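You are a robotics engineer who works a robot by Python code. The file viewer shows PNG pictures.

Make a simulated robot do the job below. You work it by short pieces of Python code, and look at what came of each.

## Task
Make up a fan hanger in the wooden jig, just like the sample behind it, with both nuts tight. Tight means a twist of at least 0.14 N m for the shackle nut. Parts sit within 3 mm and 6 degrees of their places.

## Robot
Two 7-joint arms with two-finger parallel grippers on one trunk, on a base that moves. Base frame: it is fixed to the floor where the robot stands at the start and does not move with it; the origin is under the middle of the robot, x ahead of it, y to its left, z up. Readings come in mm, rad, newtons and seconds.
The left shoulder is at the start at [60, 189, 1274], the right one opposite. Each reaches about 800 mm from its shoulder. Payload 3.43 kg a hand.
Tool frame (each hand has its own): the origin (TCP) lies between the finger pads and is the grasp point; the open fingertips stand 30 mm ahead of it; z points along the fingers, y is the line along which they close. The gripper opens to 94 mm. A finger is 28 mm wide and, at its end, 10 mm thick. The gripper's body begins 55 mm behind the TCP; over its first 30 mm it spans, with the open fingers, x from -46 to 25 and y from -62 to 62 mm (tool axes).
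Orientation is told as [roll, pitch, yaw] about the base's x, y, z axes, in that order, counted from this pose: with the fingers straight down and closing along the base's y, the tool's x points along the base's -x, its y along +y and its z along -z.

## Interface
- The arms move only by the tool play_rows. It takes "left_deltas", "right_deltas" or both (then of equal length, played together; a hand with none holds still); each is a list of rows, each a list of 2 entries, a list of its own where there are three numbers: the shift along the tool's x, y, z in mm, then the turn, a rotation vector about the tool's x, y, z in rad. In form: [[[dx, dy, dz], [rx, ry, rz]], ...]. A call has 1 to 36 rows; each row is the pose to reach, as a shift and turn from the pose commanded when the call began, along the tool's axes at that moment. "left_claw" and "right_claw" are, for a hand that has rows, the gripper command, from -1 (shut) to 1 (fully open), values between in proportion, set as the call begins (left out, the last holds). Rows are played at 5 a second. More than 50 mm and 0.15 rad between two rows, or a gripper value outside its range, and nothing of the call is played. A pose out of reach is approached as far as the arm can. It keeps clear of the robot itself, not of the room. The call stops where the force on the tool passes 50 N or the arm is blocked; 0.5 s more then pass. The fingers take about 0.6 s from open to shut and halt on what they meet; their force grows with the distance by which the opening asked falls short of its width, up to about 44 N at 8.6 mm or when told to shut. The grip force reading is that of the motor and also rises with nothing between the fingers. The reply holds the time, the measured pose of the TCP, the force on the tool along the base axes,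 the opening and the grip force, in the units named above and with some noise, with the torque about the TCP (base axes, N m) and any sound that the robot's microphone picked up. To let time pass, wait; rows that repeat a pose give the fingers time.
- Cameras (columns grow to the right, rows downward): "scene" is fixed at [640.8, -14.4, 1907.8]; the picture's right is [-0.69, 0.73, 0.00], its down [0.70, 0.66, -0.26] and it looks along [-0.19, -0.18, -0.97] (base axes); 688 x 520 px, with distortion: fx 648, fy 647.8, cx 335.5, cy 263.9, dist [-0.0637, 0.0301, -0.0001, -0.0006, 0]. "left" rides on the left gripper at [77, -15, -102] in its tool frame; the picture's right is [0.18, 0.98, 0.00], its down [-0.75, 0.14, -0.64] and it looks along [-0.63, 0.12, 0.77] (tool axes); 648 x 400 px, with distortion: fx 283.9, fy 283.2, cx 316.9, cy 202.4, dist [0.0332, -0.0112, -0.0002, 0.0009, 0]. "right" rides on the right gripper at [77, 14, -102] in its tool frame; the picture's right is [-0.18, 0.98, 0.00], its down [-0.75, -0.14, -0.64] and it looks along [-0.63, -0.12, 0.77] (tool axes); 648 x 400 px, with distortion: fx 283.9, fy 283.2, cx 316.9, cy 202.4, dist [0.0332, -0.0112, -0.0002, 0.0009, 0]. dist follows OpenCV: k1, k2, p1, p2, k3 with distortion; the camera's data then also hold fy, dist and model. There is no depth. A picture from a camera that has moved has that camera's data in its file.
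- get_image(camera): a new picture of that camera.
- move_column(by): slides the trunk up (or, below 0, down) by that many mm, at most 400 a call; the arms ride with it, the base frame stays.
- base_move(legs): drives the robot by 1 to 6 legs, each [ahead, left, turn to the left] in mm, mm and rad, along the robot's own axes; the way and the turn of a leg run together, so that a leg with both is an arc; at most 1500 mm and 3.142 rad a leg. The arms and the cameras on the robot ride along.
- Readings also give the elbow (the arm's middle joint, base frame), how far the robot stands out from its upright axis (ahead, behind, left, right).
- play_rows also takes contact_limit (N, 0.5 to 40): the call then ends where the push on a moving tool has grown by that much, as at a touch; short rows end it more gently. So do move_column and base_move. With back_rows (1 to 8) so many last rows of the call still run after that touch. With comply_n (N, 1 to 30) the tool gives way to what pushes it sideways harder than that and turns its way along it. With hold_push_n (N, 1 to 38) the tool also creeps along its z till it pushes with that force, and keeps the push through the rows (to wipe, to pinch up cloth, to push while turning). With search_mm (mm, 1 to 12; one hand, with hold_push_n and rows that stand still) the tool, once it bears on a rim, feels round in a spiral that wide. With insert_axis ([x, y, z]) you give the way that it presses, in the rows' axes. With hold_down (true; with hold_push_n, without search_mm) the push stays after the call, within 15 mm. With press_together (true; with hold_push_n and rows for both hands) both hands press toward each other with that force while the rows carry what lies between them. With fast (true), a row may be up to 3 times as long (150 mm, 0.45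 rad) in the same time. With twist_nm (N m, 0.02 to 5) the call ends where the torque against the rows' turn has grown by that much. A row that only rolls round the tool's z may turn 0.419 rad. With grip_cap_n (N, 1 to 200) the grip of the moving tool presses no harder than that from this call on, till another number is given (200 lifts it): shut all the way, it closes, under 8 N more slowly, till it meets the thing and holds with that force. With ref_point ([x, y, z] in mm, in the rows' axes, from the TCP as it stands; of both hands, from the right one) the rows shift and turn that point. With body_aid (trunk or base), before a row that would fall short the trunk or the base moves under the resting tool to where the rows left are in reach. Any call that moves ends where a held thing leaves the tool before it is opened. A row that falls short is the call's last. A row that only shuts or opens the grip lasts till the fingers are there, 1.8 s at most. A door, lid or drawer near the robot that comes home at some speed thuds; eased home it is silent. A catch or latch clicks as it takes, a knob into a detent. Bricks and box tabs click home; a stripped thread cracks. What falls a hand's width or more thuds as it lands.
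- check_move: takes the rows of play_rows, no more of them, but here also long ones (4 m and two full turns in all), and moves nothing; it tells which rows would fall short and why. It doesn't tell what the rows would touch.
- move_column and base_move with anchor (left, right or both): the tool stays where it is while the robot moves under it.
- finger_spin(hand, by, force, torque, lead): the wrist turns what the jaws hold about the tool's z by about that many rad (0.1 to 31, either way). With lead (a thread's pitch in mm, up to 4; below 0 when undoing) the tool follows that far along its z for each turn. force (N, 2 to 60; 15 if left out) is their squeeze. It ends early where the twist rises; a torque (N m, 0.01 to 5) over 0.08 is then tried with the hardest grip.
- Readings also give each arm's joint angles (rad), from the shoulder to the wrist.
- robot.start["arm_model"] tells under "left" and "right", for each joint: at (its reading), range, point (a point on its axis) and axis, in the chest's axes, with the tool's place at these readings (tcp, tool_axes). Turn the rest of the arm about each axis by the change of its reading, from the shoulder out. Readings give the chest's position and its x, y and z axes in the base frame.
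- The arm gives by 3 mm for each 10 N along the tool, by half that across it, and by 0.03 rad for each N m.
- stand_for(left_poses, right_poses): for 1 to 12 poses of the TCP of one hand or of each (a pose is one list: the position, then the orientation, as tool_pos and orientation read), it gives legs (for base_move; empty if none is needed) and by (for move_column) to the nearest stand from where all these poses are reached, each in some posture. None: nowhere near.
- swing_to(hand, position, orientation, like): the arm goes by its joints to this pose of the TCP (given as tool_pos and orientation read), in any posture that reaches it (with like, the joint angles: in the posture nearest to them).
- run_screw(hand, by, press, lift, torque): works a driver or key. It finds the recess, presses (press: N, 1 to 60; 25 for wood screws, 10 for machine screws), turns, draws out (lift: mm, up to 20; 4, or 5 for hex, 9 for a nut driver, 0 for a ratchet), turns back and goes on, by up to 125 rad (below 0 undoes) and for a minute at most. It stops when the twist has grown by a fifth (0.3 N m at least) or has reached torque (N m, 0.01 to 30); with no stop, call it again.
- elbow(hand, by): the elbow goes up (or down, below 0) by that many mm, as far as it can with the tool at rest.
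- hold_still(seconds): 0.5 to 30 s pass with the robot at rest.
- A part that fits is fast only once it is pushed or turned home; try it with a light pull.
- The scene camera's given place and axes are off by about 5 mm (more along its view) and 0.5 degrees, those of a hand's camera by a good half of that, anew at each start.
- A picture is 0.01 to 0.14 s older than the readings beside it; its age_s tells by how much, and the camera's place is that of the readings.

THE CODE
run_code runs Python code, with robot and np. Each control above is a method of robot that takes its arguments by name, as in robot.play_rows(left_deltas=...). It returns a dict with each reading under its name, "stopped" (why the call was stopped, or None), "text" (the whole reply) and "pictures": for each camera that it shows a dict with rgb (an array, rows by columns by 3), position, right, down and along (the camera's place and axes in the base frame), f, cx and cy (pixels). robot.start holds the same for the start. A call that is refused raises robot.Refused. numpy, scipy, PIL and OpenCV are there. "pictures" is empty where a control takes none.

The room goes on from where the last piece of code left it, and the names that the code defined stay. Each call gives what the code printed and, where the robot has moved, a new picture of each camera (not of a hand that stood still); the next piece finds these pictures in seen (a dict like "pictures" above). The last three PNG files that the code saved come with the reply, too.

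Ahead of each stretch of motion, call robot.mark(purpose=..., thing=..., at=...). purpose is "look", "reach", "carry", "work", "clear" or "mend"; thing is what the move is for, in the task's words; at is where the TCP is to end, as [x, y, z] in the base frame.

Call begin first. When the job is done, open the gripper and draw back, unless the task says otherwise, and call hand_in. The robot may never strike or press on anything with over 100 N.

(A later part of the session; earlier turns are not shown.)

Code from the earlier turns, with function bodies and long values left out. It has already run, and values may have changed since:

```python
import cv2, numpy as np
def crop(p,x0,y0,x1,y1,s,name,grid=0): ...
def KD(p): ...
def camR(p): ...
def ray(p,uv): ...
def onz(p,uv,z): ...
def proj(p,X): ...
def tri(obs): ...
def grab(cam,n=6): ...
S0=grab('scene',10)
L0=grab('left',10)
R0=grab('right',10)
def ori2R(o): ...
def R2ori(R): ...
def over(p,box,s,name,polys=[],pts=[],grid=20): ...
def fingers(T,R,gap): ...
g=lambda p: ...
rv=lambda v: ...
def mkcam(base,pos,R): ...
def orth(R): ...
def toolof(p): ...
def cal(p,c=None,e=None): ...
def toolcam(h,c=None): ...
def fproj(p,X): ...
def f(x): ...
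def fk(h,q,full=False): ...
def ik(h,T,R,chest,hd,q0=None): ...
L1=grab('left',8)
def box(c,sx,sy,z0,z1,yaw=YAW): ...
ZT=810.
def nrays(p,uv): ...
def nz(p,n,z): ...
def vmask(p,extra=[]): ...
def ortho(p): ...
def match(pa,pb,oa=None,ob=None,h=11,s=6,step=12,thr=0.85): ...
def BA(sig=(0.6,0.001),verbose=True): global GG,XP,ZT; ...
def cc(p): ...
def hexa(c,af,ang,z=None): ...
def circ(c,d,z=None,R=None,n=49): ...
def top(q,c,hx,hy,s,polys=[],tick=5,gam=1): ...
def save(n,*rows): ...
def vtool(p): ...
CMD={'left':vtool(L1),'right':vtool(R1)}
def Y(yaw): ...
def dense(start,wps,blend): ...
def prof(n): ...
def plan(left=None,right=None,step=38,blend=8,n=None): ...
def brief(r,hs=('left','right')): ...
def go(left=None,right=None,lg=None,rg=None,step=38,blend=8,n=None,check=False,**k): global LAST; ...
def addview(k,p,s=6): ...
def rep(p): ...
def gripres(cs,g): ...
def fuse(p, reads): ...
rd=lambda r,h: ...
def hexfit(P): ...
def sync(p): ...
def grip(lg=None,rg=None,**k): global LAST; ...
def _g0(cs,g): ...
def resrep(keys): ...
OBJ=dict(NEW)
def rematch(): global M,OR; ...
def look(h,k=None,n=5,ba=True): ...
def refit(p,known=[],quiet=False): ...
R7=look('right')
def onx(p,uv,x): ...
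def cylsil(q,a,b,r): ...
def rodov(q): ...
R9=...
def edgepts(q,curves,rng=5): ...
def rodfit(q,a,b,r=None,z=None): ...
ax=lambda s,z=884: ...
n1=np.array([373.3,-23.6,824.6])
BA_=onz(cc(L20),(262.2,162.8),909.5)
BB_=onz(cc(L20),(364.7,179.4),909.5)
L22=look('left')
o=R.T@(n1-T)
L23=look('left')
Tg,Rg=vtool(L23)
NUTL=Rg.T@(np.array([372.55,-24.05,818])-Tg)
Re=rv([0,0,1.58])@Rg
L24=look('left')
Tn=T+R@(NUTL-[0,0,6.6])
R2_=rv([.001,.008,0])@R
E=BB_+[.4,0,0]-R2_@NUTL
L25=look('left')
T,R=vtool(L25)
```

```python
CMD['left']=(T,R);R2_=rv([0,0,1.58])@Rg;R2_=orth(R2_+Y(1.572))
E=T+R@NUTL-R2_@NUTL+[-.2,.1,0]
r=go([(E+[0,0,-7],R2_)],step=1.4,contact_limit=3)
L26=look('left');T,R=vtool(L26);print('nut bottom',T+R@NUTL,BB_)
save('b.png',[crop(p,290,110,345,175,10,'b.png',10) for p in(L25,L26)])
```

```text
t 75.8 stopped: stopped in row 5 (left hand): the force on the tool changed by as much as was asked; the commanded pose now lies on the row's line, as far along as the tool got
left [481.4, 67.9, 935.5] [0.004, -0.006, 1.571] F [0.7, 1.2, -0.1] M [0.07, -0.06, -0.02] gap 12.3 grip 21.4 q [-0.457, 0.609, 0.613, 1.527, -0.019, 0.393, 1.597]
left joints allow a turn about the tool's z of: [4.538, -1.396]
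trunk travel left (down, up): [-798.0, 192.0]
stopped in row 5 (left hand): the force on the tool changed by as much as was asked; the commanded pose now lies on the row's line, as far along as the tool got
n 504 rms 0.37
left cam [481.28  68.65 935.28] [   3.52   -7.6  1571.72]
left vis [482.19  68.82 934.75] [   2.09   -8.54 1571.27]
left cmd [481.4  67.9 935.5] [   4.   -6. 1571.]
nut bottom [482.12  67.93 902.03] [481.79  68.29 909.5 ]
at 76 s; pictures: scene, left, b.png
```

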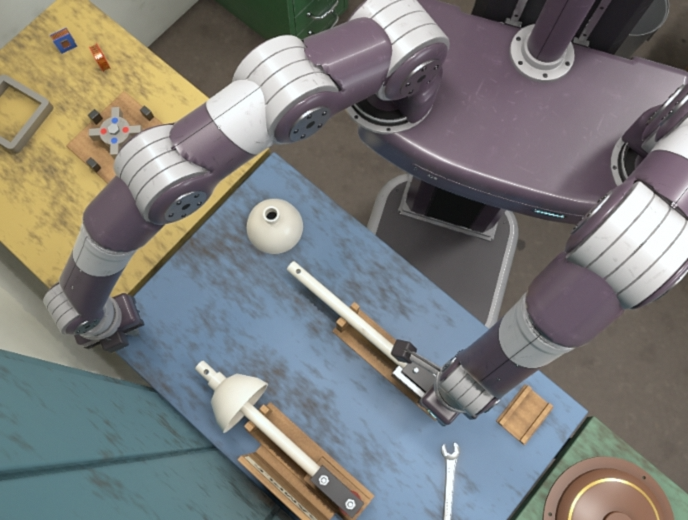

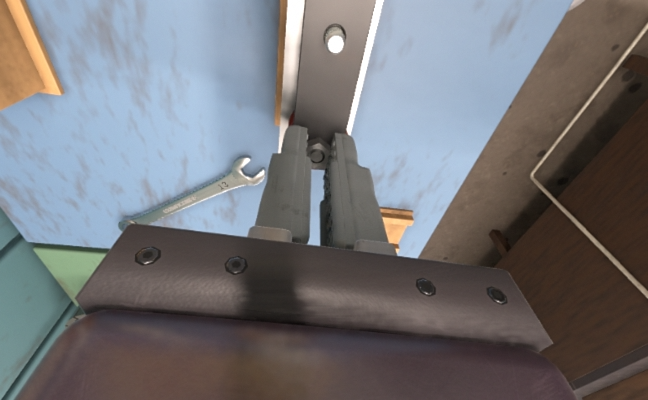

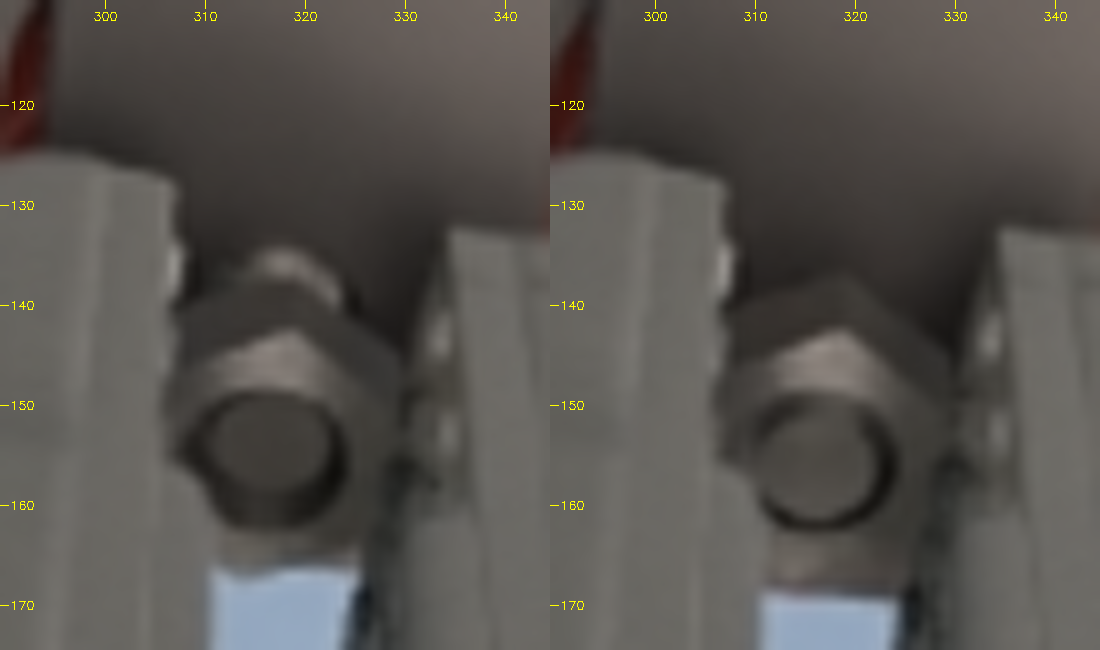

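```python
robot.mark(purpose='work',thing='shackle nut',at=[BB_[0],BB_[1],929.7])
dt=R.T@np.array([-.2,-.7,0]);dt[2]=0
rows=[[(dt*(i+1)/11).tolist(),[0,0,4.189*(i+1)/11]] for i in range(11)]
try:
    r=LAST=robot.play_rows(left_deltas=rows,hold_push_n=3,twist_nm=.15);brief(r,['left'])
    L27=look('left');T,R=vtool(L27);print('nut bottom',T+R@NUTL,BB_)
    save('b.png',[crop(p,290,110,345,175,10,'b.png',10) for p in(L26,L27)])
except robot.Refused as e:print(e)
```

```text
t 78.5 stopped: None
left [481.6, 67.3, 933.7] [-0.001, 0.006, -2.621] F [0.9, -2.3, 2.1] M [-0.09, -0.13, -0.02] gap 12.3 grip 21.7 q [-0.457, 0.611, 0.609, 1.539, -0.012, 0.375, -2.601]
left joints allow a turn about the tool's z of: [0.349, -5.585]
trunk travel left (down, up): [-798.0, 192.0]
n 509 rms 0.44
left cam [481.55  68.17 934.12] [   -2.       5.74 -2619.2 ]
left vis [481.55  68.61 933.65] [   -3.72     5.67 -2618.85]
left cmd [481.4  67.9 935.5] [   4.   -6. 1571.]
nut bottom [482.66  69.39 900.94] [481.79  68.29 909.5 ]
at 79 s; pictures: scene, left, b.png
```

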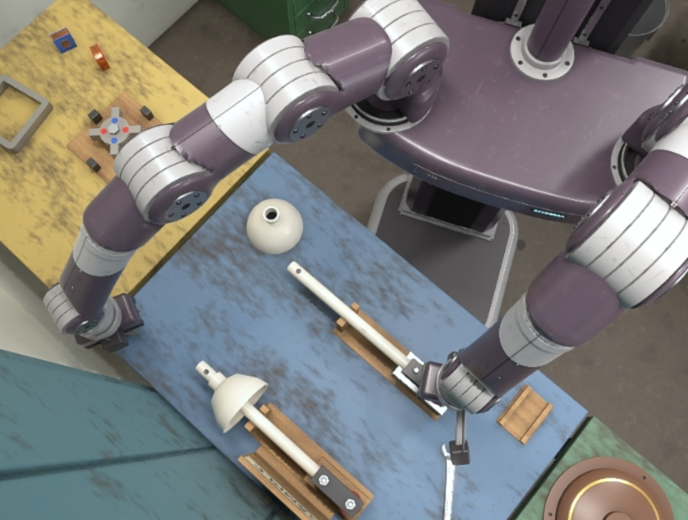

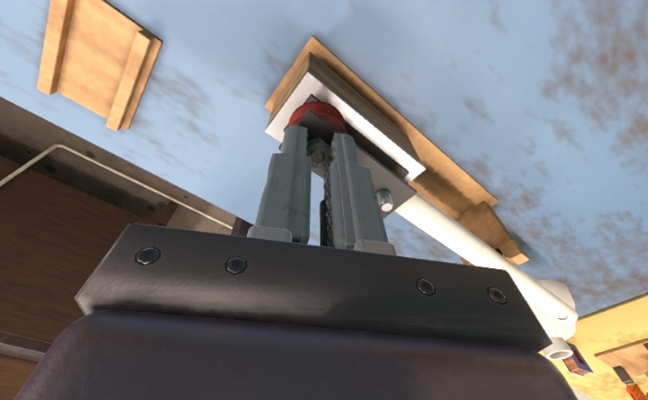

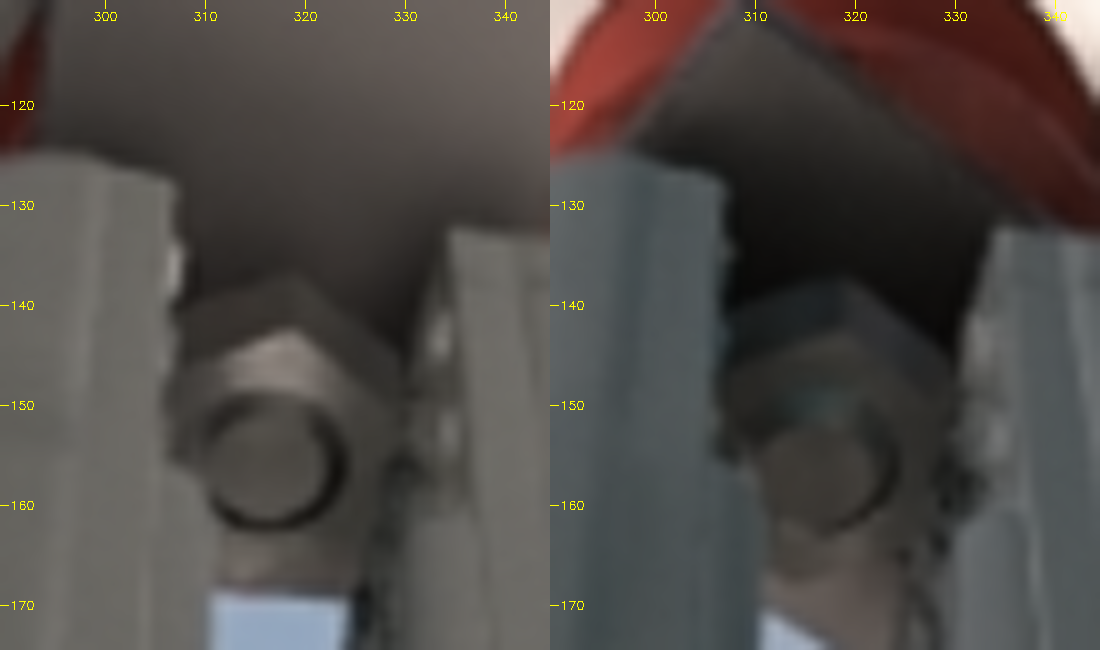

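```python
r=LAST=robot.finger_spin(hand='left',by=27,force=15,torque=.25,lead=1.25);brief(r,['left'])
L28=look('left');T,R=vtool(L28);print('nut bottom',T+R@NUTL,BB_)
save('b.png',[crop(255*(p['rgb']/255)**.7,280,100,360,185,8,'b.png',10) for p in(L27,L28)])
```

```text
t 137.0 stopped: it turns too hard, or the strokes slip, at about 0.24 N m
left [483.3, 67.0, 931.9] [0.001, 0.008, -2.094] F [0.6, -0.3, 0.7] M [-0.01, -0.03, 0.01] gap 21.0 grip 0.0 q [-0.457, 0.62, 0.607, 1.532, -0.012, 0.375, -2.077]
left_mean force: [-0.09, 0.47, -0.24]
right_mean force: [-0.06, -0.16, 0.73]
trunk travel left (down, up): [-798.0, 192.0]
fingers rolled: 20.926
strokes: 10
stopped: it turns too hard, or the strokes slip, at about 0.24 N m
n 385 rms 0.39
left cam [482.92  67.8  931.86] [    1.87     6.76 -2094.56]
left vis [482.61  68.64 931.77] [    1.09     5.06 -2095.24]
left cmd [481.4  67.9 935.5] [   4.   -6. 1571.]
nut bottom [483.31  69.78 899.07] [481.79  68.29 909.5 ]
at 137 s; pictures: scene, left, b.png
```

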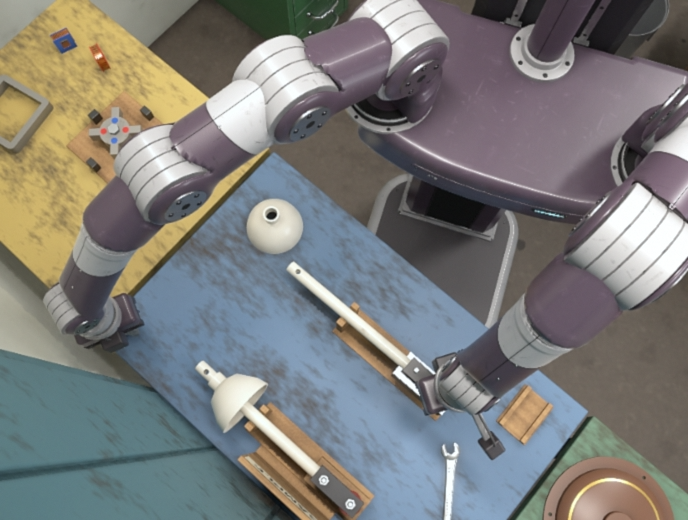

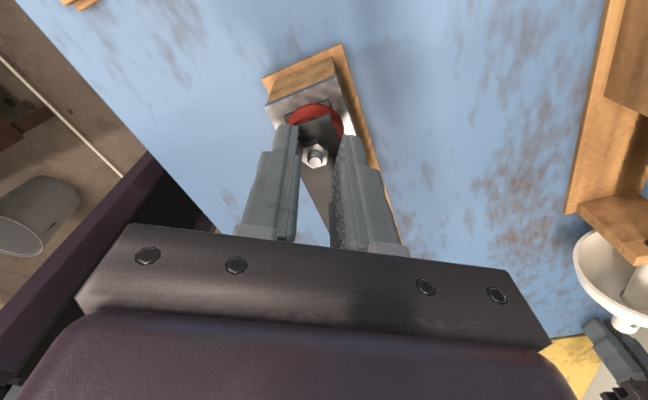

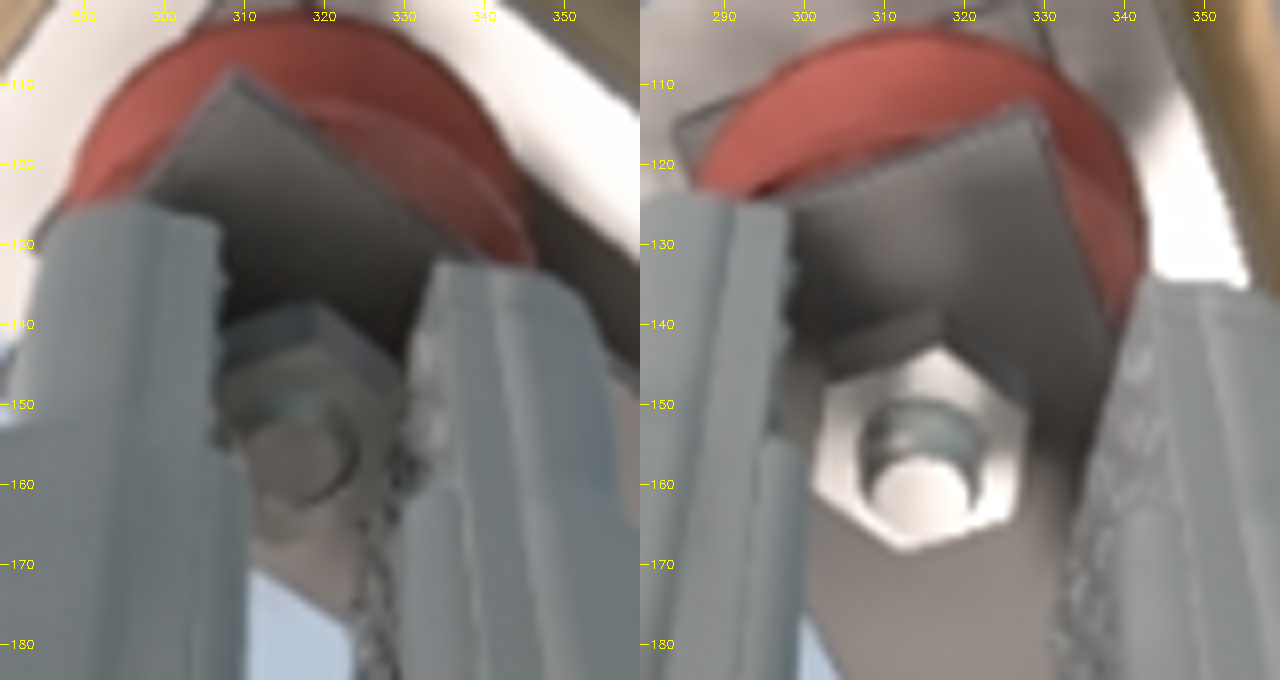

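```python
print(onz(cc(L28),(314.7,162),909.5),onz(cc(L28),(314.5,155.8),903.5))
hB=hexfit([onz(cc(L28),uv,903.5) for uv in[(316.8,142.4),(328.3,150.8),(325.6,164.2),(312.6,168.4),(301,160.6),(303,147.2)]])
CMD['left']=(T,R)
yw=hB[2]+np.round((-2.095-hB[2])/(np.pi/3))*np.pi/3;print(yw)
assert abs(yw+2.095)<.14
r=go([([hB[0]+.2,hB[1],929.5],rv([0,0,yw+2.095])@R)],n=1)
r=grip(lg=0,grip_cap_n=200)
r=LAST=robot.play_rows(left_deltas=[[[0,0,0],[0,0,.04*(i+1)]] for i in range(14)],twist_nm=.3);brief(r,['left'])
L29=look('left')
save('b.png',[crop(255*(p['rgb']/255)**.7,280,100,360,185,8,'b.png',10) for p in(L28,L29)])
```

```text
[482.22  68.62 909.5 ] [482.13  68.74 903.5 ]
hex [482.15  68.71] ang 0.029 af 13.52 res 0.23
-2.065823643197419
t 137.7 stopped: None
left [481.9, 67.7, 930.2] [-0.001, 0.004, -2.069] F [-0.3, 0.8, 0.4] M [0.0, 0.01, 0.03] gap 21.0 grip 0.0 q [-0.459, 0.625, 0.609, 1.531, -0.012, 0.372, -2.047]
left joints allow a turn about the tool's z of: [0.873, -5.061]
trunk travel left (down, up): [-798.0, 192.0]
t 138.2 stopped: None
left [481.7, 67.4, 930.4] [0.006, 0.003, -2.069] F [0.5, 0.5, 0.3] M [0.01, 0.04, 0.03] gap 12.1 grip 43.8 q [-0.457, 0.621, 0.613, 1.536, 0.0, 0.363, -2.061]
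left_mean force: [0.31, -0.08, 0.01]
right_mean force: [0.03, -0.2, 0.81]
left joints allow a turn about the tool's z of: [0.873, -5.061]
trunk travel left (down, up): [-798.0, 192.0]
t 140.9 stopped: stopped in row 7 (left hand): the torque grew by the amount asked; the commanded pose is now the measured one
left [482.2, 67.6, 930.6] [0.0, 0.006, -2.292] F [-1.5, -2.2, -0.1] M [0.0, 0.06, 0.08] gap 12.2 grip 44.1 q [-0.457, 0.625, 0.607, 1.531, -0.009, 0.372, -2.276]
left joints allow a turn about the tool's z of: [0.698, -5.236]
trunk travel left (down, up): [-798.0, 192.0]
stopped in row 7 (left hand): the torque grew by the amount asked; the commanded pose is now the measured one
n 343 rms 0.42
left cam [482.45  68.2  930.3 ] [   -0.01     4.96 -2290.51]
left vis [482.26  68.14 929.66] [   -1.56     4.13 -2291.93]
left cmd [482.35  68.71 929.5 ] [    1.09     5.06 -2066.07]
at 141 s; pictures: scene, left, b.png
```

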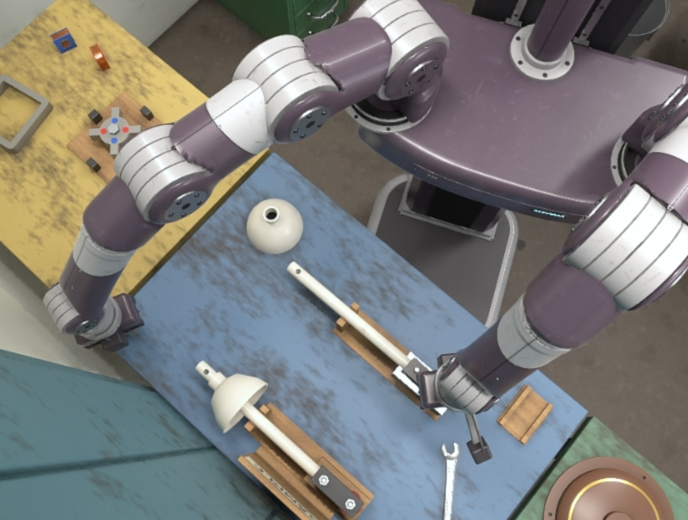

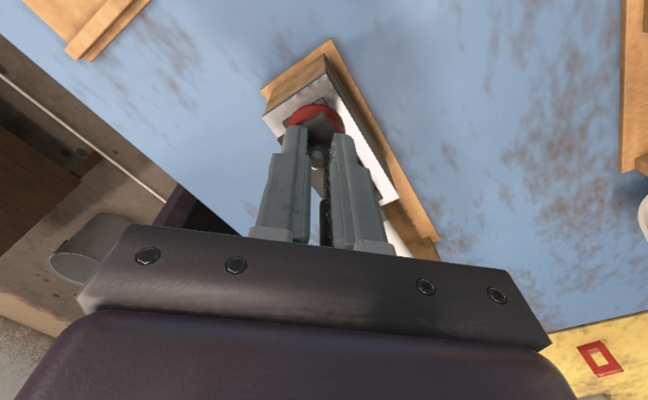

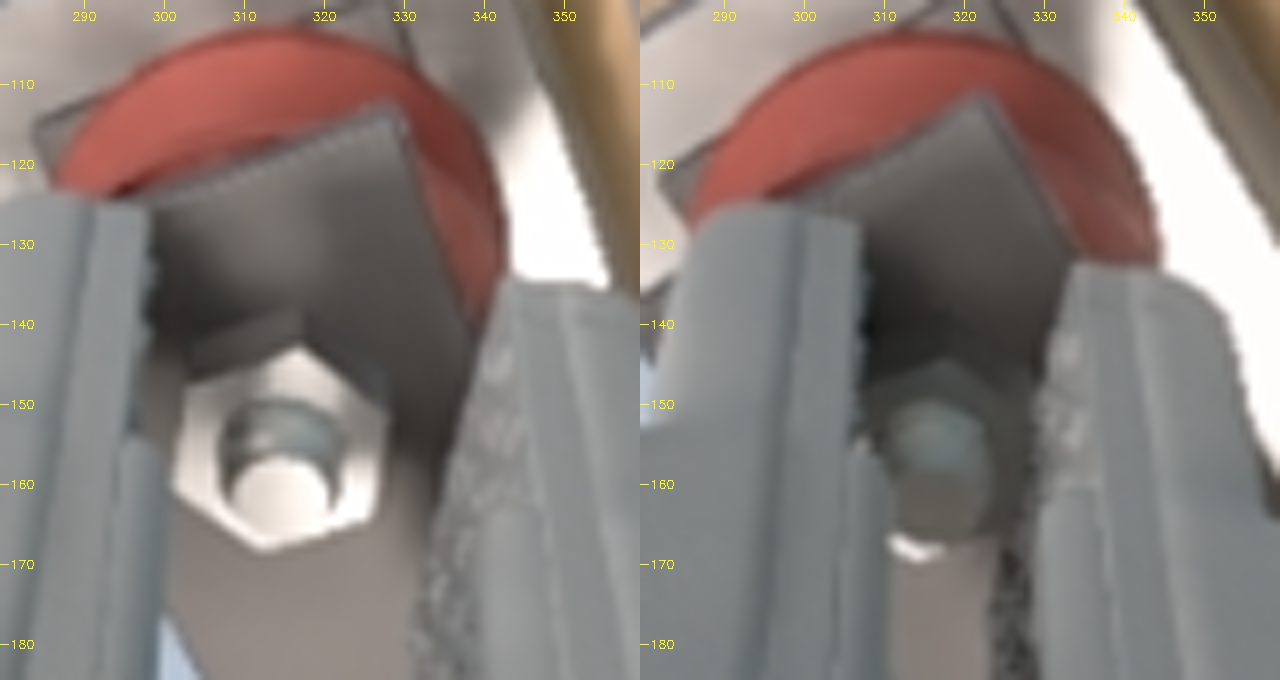

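```python
CMD['left']=vtool(L29);T,R=CMD['left']
robot.mark(purpose='clear',thing='shackle nut',at=T.tolist())
r=grip(lg=28)
R30=look('right');Tg,Rg=vtool(R30);CMD['right']=(Tg,orth(Rg+CMD['right'][1]))
L30=look('left')
NUTR=np.array([.25,0,Tg[2]-ZT]);del OBJ['nut2']
Re=Y(2.3);E=np.array([484.0,16.6,909.5])+[0,0,3]-Re@NUTR
robot.mark(purpose='carry',thing='second nut, onto the rod bolt (left hand draws back)',at=E.tolist())
r=go([(T+[0,0,45],R),([450,150,1010],Y(-1.5)),([410,220,1020],Y(-.9))],
 [(Tg+[-4,2,60],Rg),([600,-235,968],Y(1.7)),(E+[8,-18,20],Y(2.27)),(E+[0,0,12],Re),(E,Re)],step=38,blend=7)
R31=look('right');T,R=vtool(R31);print('nut bottom',T+R@NUTR,BA_)
S31=grab('scene',3)
Tn=T+R@(NUTR-[0,0,6.6])
save('a.png',[top(cc(R31),Tn,18,18,20,[hexa(Tn,13,2.3),circ(Tn,8.4),circ(BA_,6),circ(BA_,8,897),circ(BA_,8,905)],tick=2,gam=.7)])
crop(R31,250,60,390,200,6,'b.png',10)
```

```text
t 141.4 stopped: None
left [481.6, 66.9, 929.6] [-0.001, 0.006, -2.292] F [-0.9, 0.2, 0.4] M [0.02, -0.03, 0.02] gap 28.2 grip 0.0 q [-0.459, 0.625, 0.607, 1.531, -0.01, 0.374, -2.272]
left_mean force: [-0.47, -0.32, -0.54]
right_mean force: [-0.26, 0.43, 0.8]
left joints allow a turn about the tool's z of: [0.698, -5.236]
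trunk travel left (down, up): [-798.0, 192.0]
n 65 rms 0.27
right cam [ 758.87 -380.33  850.71] [   2.19    5.26 1179.83]
right vis [ 759.71 -379.92  850.47] [   1.48    4.82 1180.14]
right cmd [ 759.21 -379.74  850.4 ] [  -4.12    3.98 1179.85]
n 355 rms 0.41
left cam [482.2   67.72 929.9 ] [   -1.07     4.79 -2290.44]
left vis [482.29  67.84 929.92] [   -2.57     3.78 -2291.82]
left cmd [482.26  68.14 929.66] [   -1.56     4.13 -2291.93]
t 146.0 stopped: None
left [408.2, 218.6, 1019.9] [0.003, -0.007, -0.899] F [-0.9, -0.4, 0.4] M [-0.01, 0.01, 0.0] gap 28.2 grip 0.0 q [-0.009, 0.3, 0.588, 1.78, 0.012, 0.466, -1.353]
right [484.4, 16.3, 946.8] [0.004, -0.004, 2.297] F [0.6, 0.0, 0.2] M [0.03, 0.0, 0.01] gap 12.4 grip 16.9 q [-0.449, 0.592, 0.511, 1.723, 0.019, 0.318, -1.417]
left joints allow a turn about the tool's z of: [1.571, -4.363]
right joints allow a turn about the tool's z of: [4.363, -1.571]
trunk travel left (down, up): [-798.0, 192.0]
n 365 rms 0.39
right cam [484.29  15.86 946.57] [   3.44   -5.75 2296.3 ]
right vis [483.71  16.09 945.82] [   2.46   -7.89 2297.27]
right cmd [483.83  16.79 944.94] [   0.    0. 2300.]
nut bottom [483.64  16.04 913.38] [483.74  16.58 909.5 ]
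at 146 s; pictures: scene, right, left, a.png, b.png
```

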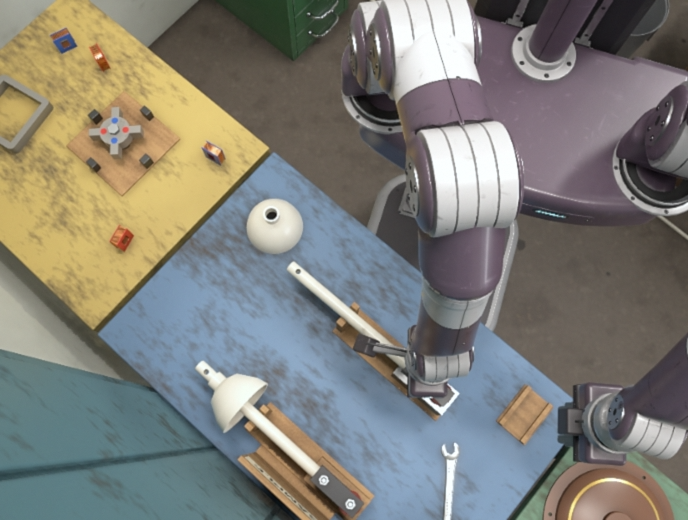

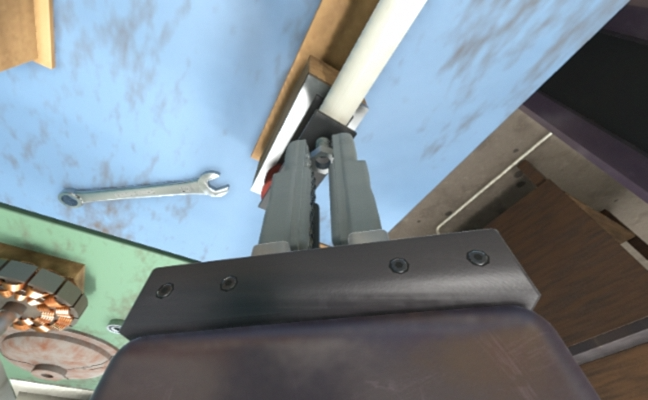

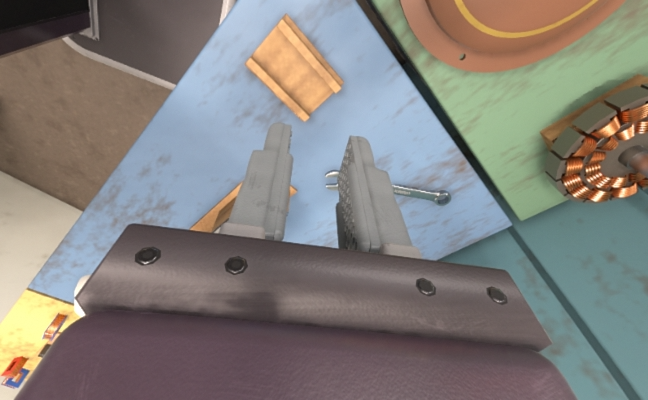

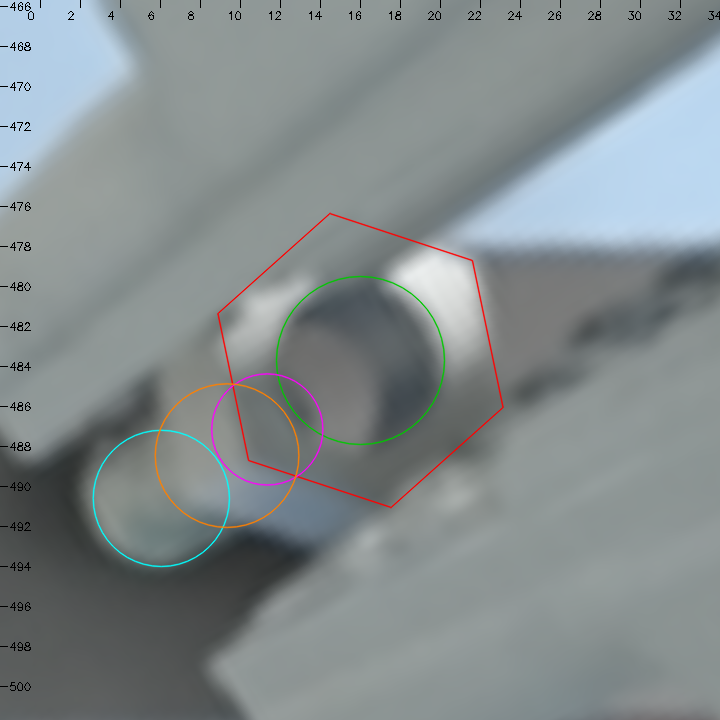

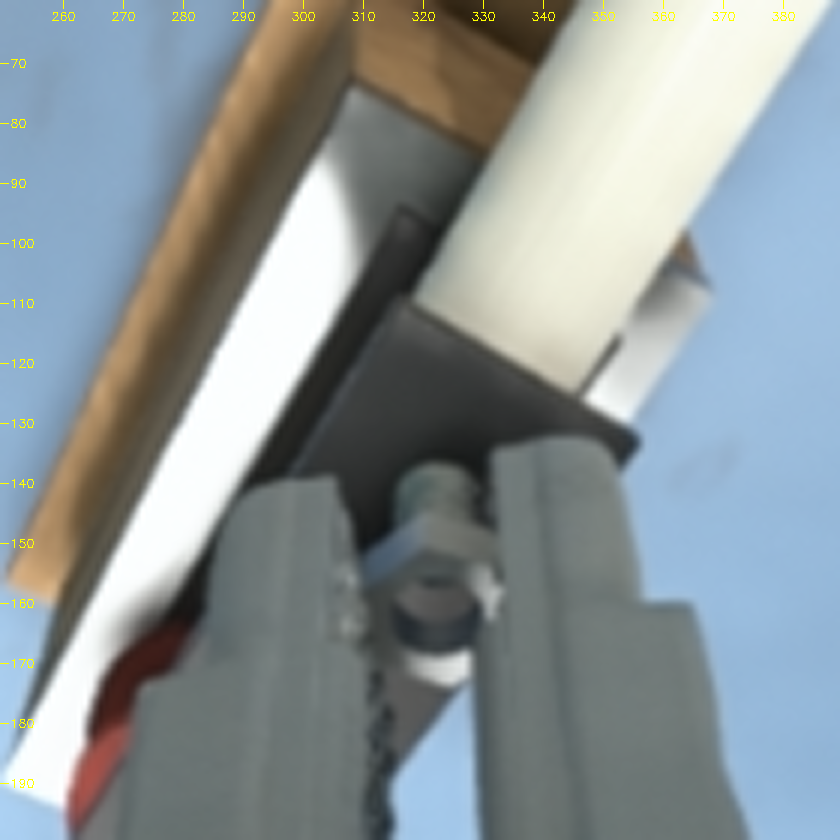

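```python
CMD['right']=(T,R)
E=T+[.1,.15,-13.5]
robot.mark(purpose='carry',thing='second nut, down to the thread',at=E.tolist())
r=go(right=[(E,R)],step=2,contact_limit=3)
R32=look('right');T,R=vtool(R32);nb=T+R@NUTR;print('nut bottom',nb,BA_)
if 901<nb[2]<903.2:
    robot.mark(purpose='work',thing='second nut, on the rod bolt',at=[BA_[0],BA_[1],929.5])
    r=LAST=robot.play_rows(right_deltas=[[[0,0,0],[0,0,4.189*(i+1)/11]] for i in range(11)],hold_push_n=3,twist_nm=.15);brief(r,['right'])
    R33=look('right');T,R=vtool(R33);print('nut bottom',T+R@NUTR,BA_)
    save('b.png',[crop(255*(p['rgb']/255)**.7,285,115,360,190,8,'b.png',10) for p in(R32,R33)])
```

```text
t 148.3 stopped: stopped in row 9 (right hand): the force on the tool changed by as much as was asked; the commanded pose now lies on the row's line, as far along as the tool got
right [483.3, 16.1, 934.6] [0.004, -0.004, 2.297] F [0.0, 0.3, 2.3] M [0.02, -0.04, 0.03] gap 12.4 grip 16.9 q [-0.449, 0.623, 0.52, 1.703, 0.017, 0.297, -1.415]
right joints allow a turn about the tool's z of: [4.363, -1.571]
trunk travel left (down, up): [-798.0, 192.0]
stopped in row 9 (right hand): the force on the tool changed by as much as was asked; the commanded pose now lies on the row's line, as far along as the tool got
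n 347 rms 0.4
right cam [483.5   15.68 934.25] [   3.48   -4.79 2296.26]
right vis [483.97  16.43 934.55] [   1.64   -6.18 2296.8 ]
right cmd [483.3  16.1 934.6] [   4.   -4. 2297.]
nut bottom [483.96  16.36 902.11] [483.74  16.58 909.5 ]
t 150.9 stopped: None
right [483.5, 16.3, 933.7] [-0.002, 0.004, -1.892] F [0.3, -0.4, 2.7] M [0.05, -0.06, -0.02] gap 12.4 grip 16.7 q [-0.449, 0.618, 0.532, 1.7, 0.007, 0.288, 2.784]
right joints allow a turn about the tool's z of: [0.175, -5.76]
trunk travel left (down, up): [-798.0, 192.0]
n 340 rms 0.48
right cam [483.92  15.85 934.06] [   -2.18     2.79 -1891.59]
right vis [483.88  16.57 933.69] [   -2.31     3.74 -1888.2 ]
right cmd [483.3  16.1 934.6] [   4.   -4. 2297.]
nut bottom [483.92  16.95 901.25] [483.74  16.58 909.5 ]
at 151 s; pictures: scene, right, b.png
```

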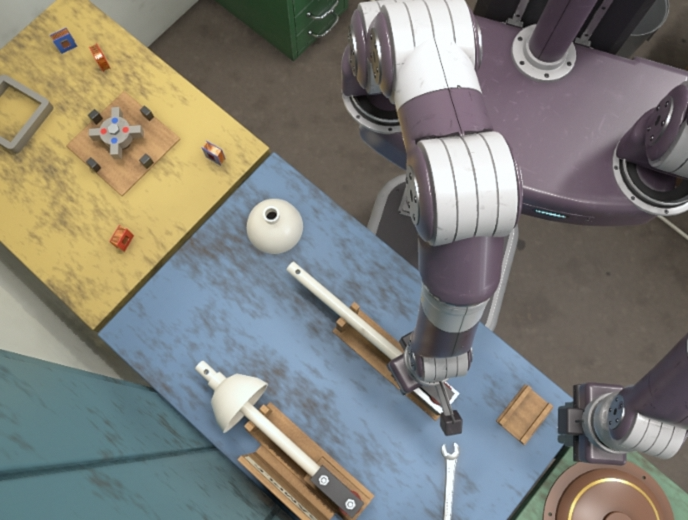

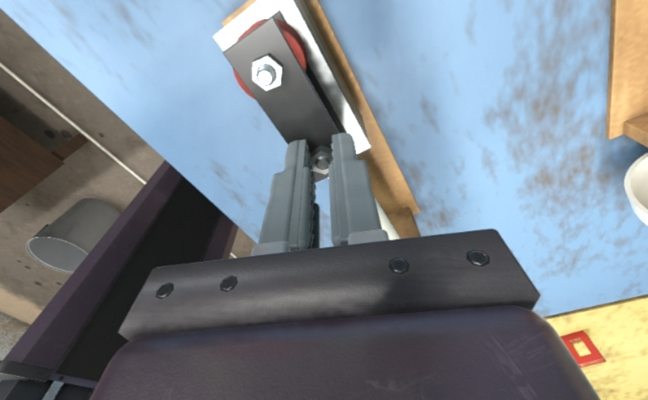

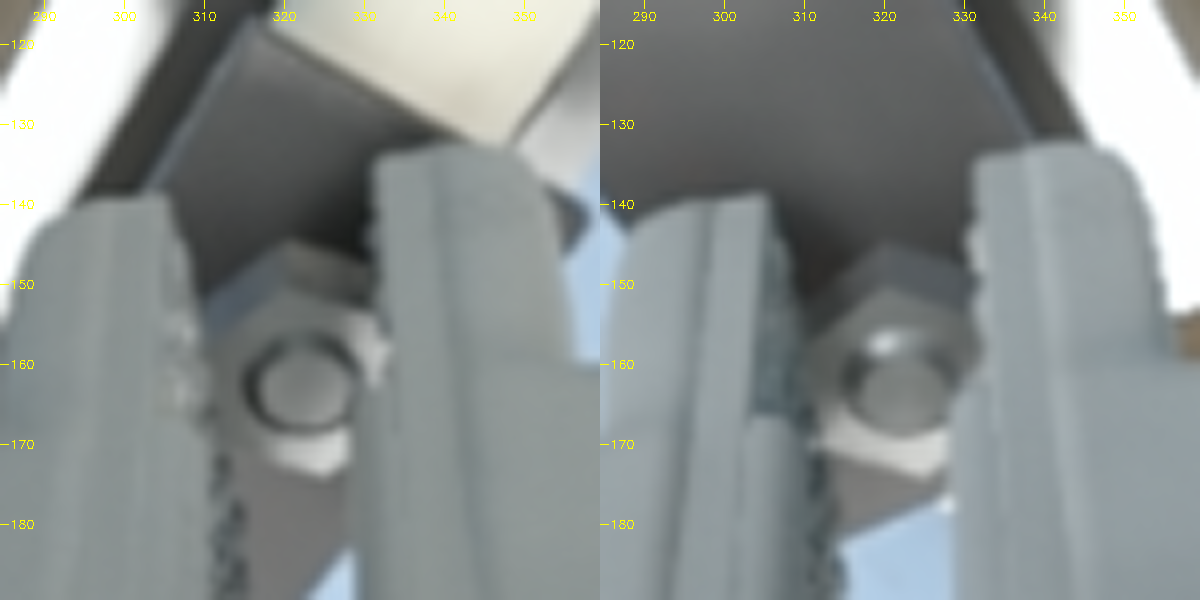

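```python
r=LAST=robot.finger_spin(hand='right',by=27,force=15,torque=.3,lead=1.55);brief(r,['right'])
R34=look('right');T,R=vtool(R34)
crop(255*(R34['rgb']/255)**.7,275,115,370,200,11,'b.png',10)
```

```text
t 220.7 stopped: the twist at the wrist rose to the torque asked for
right [484.2, 16.5, 934.0] [-0.001, 0.004, 1.612] F [1.0, -0.4, 0.0] M [0.0, 0.02, 0.03] gap 20.7 grip 0.2 q [-0.452, 0.567, 0.642, 1.613, -0.01, 0.319, -0.696]
left_mean force: [-0.16, 0.18, 0.06]
right_mean force: [0.14, 0.11, -0.19]
trunk travel left (down, up): [-798.0, 192.0]
fingers rolled: 23.667
strokes: 12
stopped: the twist at the wrist rose to the torque asked for
n 491 rms 0.36
right cam [483.86  16.5  932.54] [  -1.14    3.48 1610.9 ]
right vis [484.    16.55 931.55] [  -1.89    2.8  1610.55]
right cmd [483.3  16.1 934.6] [   4.   -4. 2297.]
at 221 s; pictures: scene, right, b.png
```

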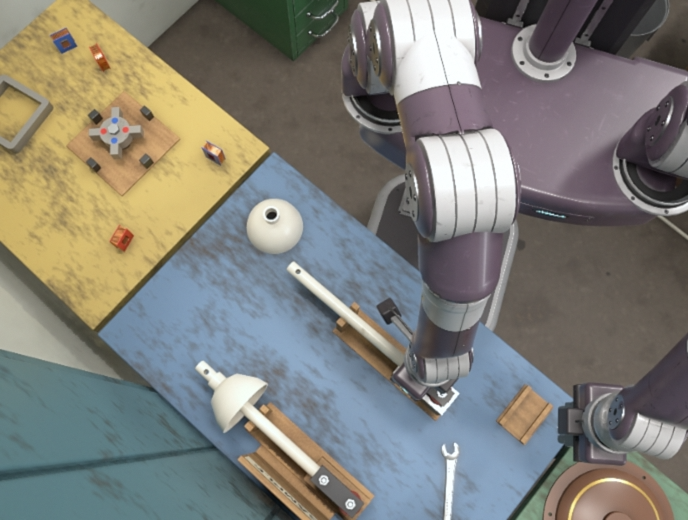

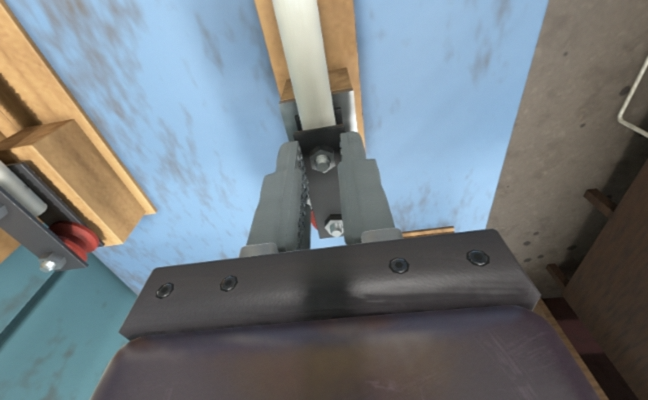

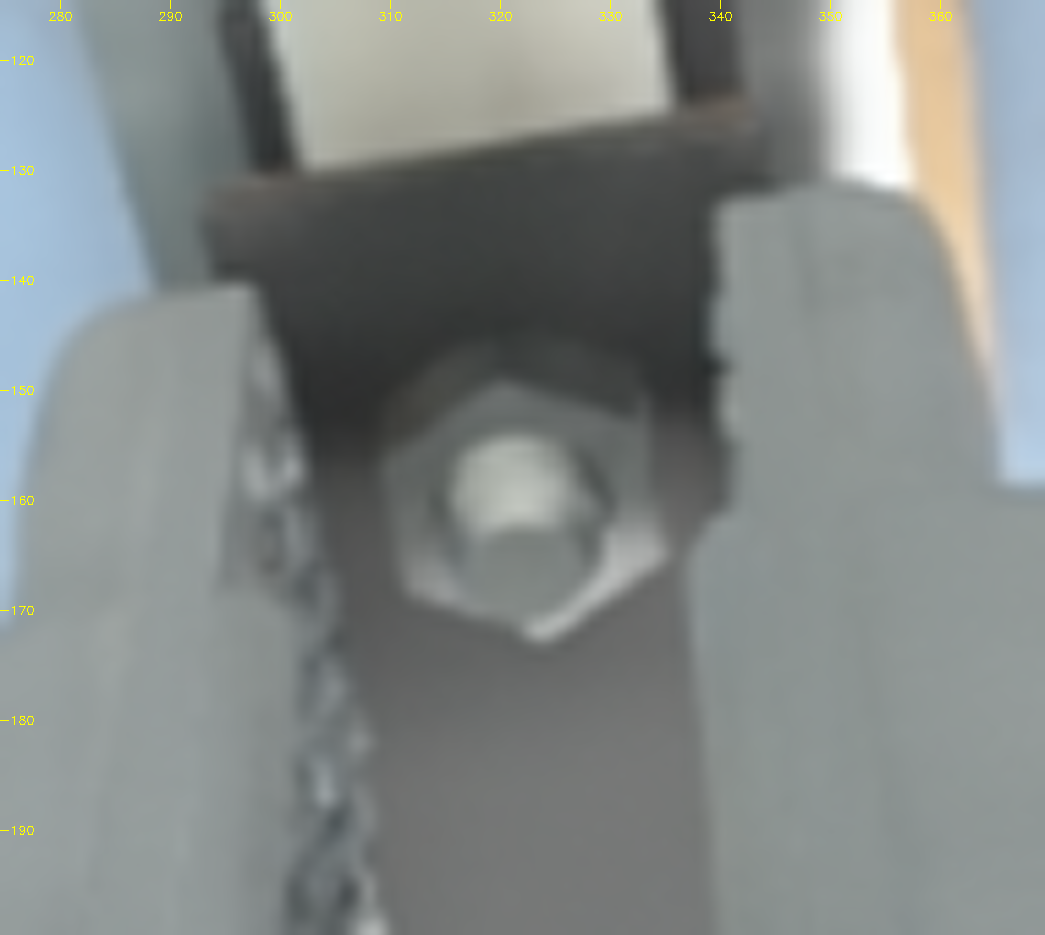

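```python
PROF=np.array([[50,0],[43,22],[29,47],[13.3,54],[13.3,69]],float)
def frame(a):
    a=np.array(a,float);a/=np.linalg.norm(a);x=np.cross([0.3,1,0.2],a) if abs(a[2])>.7 else np.cross([0,0,1],a);x/=np.linalg.norm(x);return np.c_[x,np.cross(a,x),a]
def canopy(c,a,prof=None,ri=10.5):
    prof=PROF if prof is None else prof
    F=frame(a);return [circ(np.array(c)+F[:,2]*h,2*r,R=F,n=97) for r,h in prof]+[circ(np.array(c)+F[:,2]*prof[-1][1],2*ri,R=F,n=97)]
AX=np.array([np.sin(.044),-np.cos(.044),0])
SA=np.array([699.28,25.6,884.5]);cs=SA+AX*161
ov=canopy(cs,AX)
a=over(cc(R9),(0,50,260,360),3,'a.png',ov+cylsil(cc(R9),SA,SA+AX*262,9.5));b=over(cc(R7),(0,220,155,375),6,'a.png',ov+cylsil(cc(R7),SA,SA+AX*262,9.5));save('a.png',[a,b])
a=over(cc(S0),(185,350,285,450),8,'b.png',ov);b=over(cc(L1),(0,60,160,220),5,'b.png',ov);save('b.png',[a,b])
cp_=np.array([454.5,-331.15,818]);ov=canopy(cp_,[0,0,1])
a=over(cc(S0),(235,185,315,265),7,'c.png',ov);b=over(cc(L0),(28,5,140,117),5,'c.png',ov);c=over(cc(R0),(277,112,357,192),7,'c.png',ov);save('c.png',[a,b,c])
```

```text
at 221 s; pictures: a.png, b.png, c.png
```

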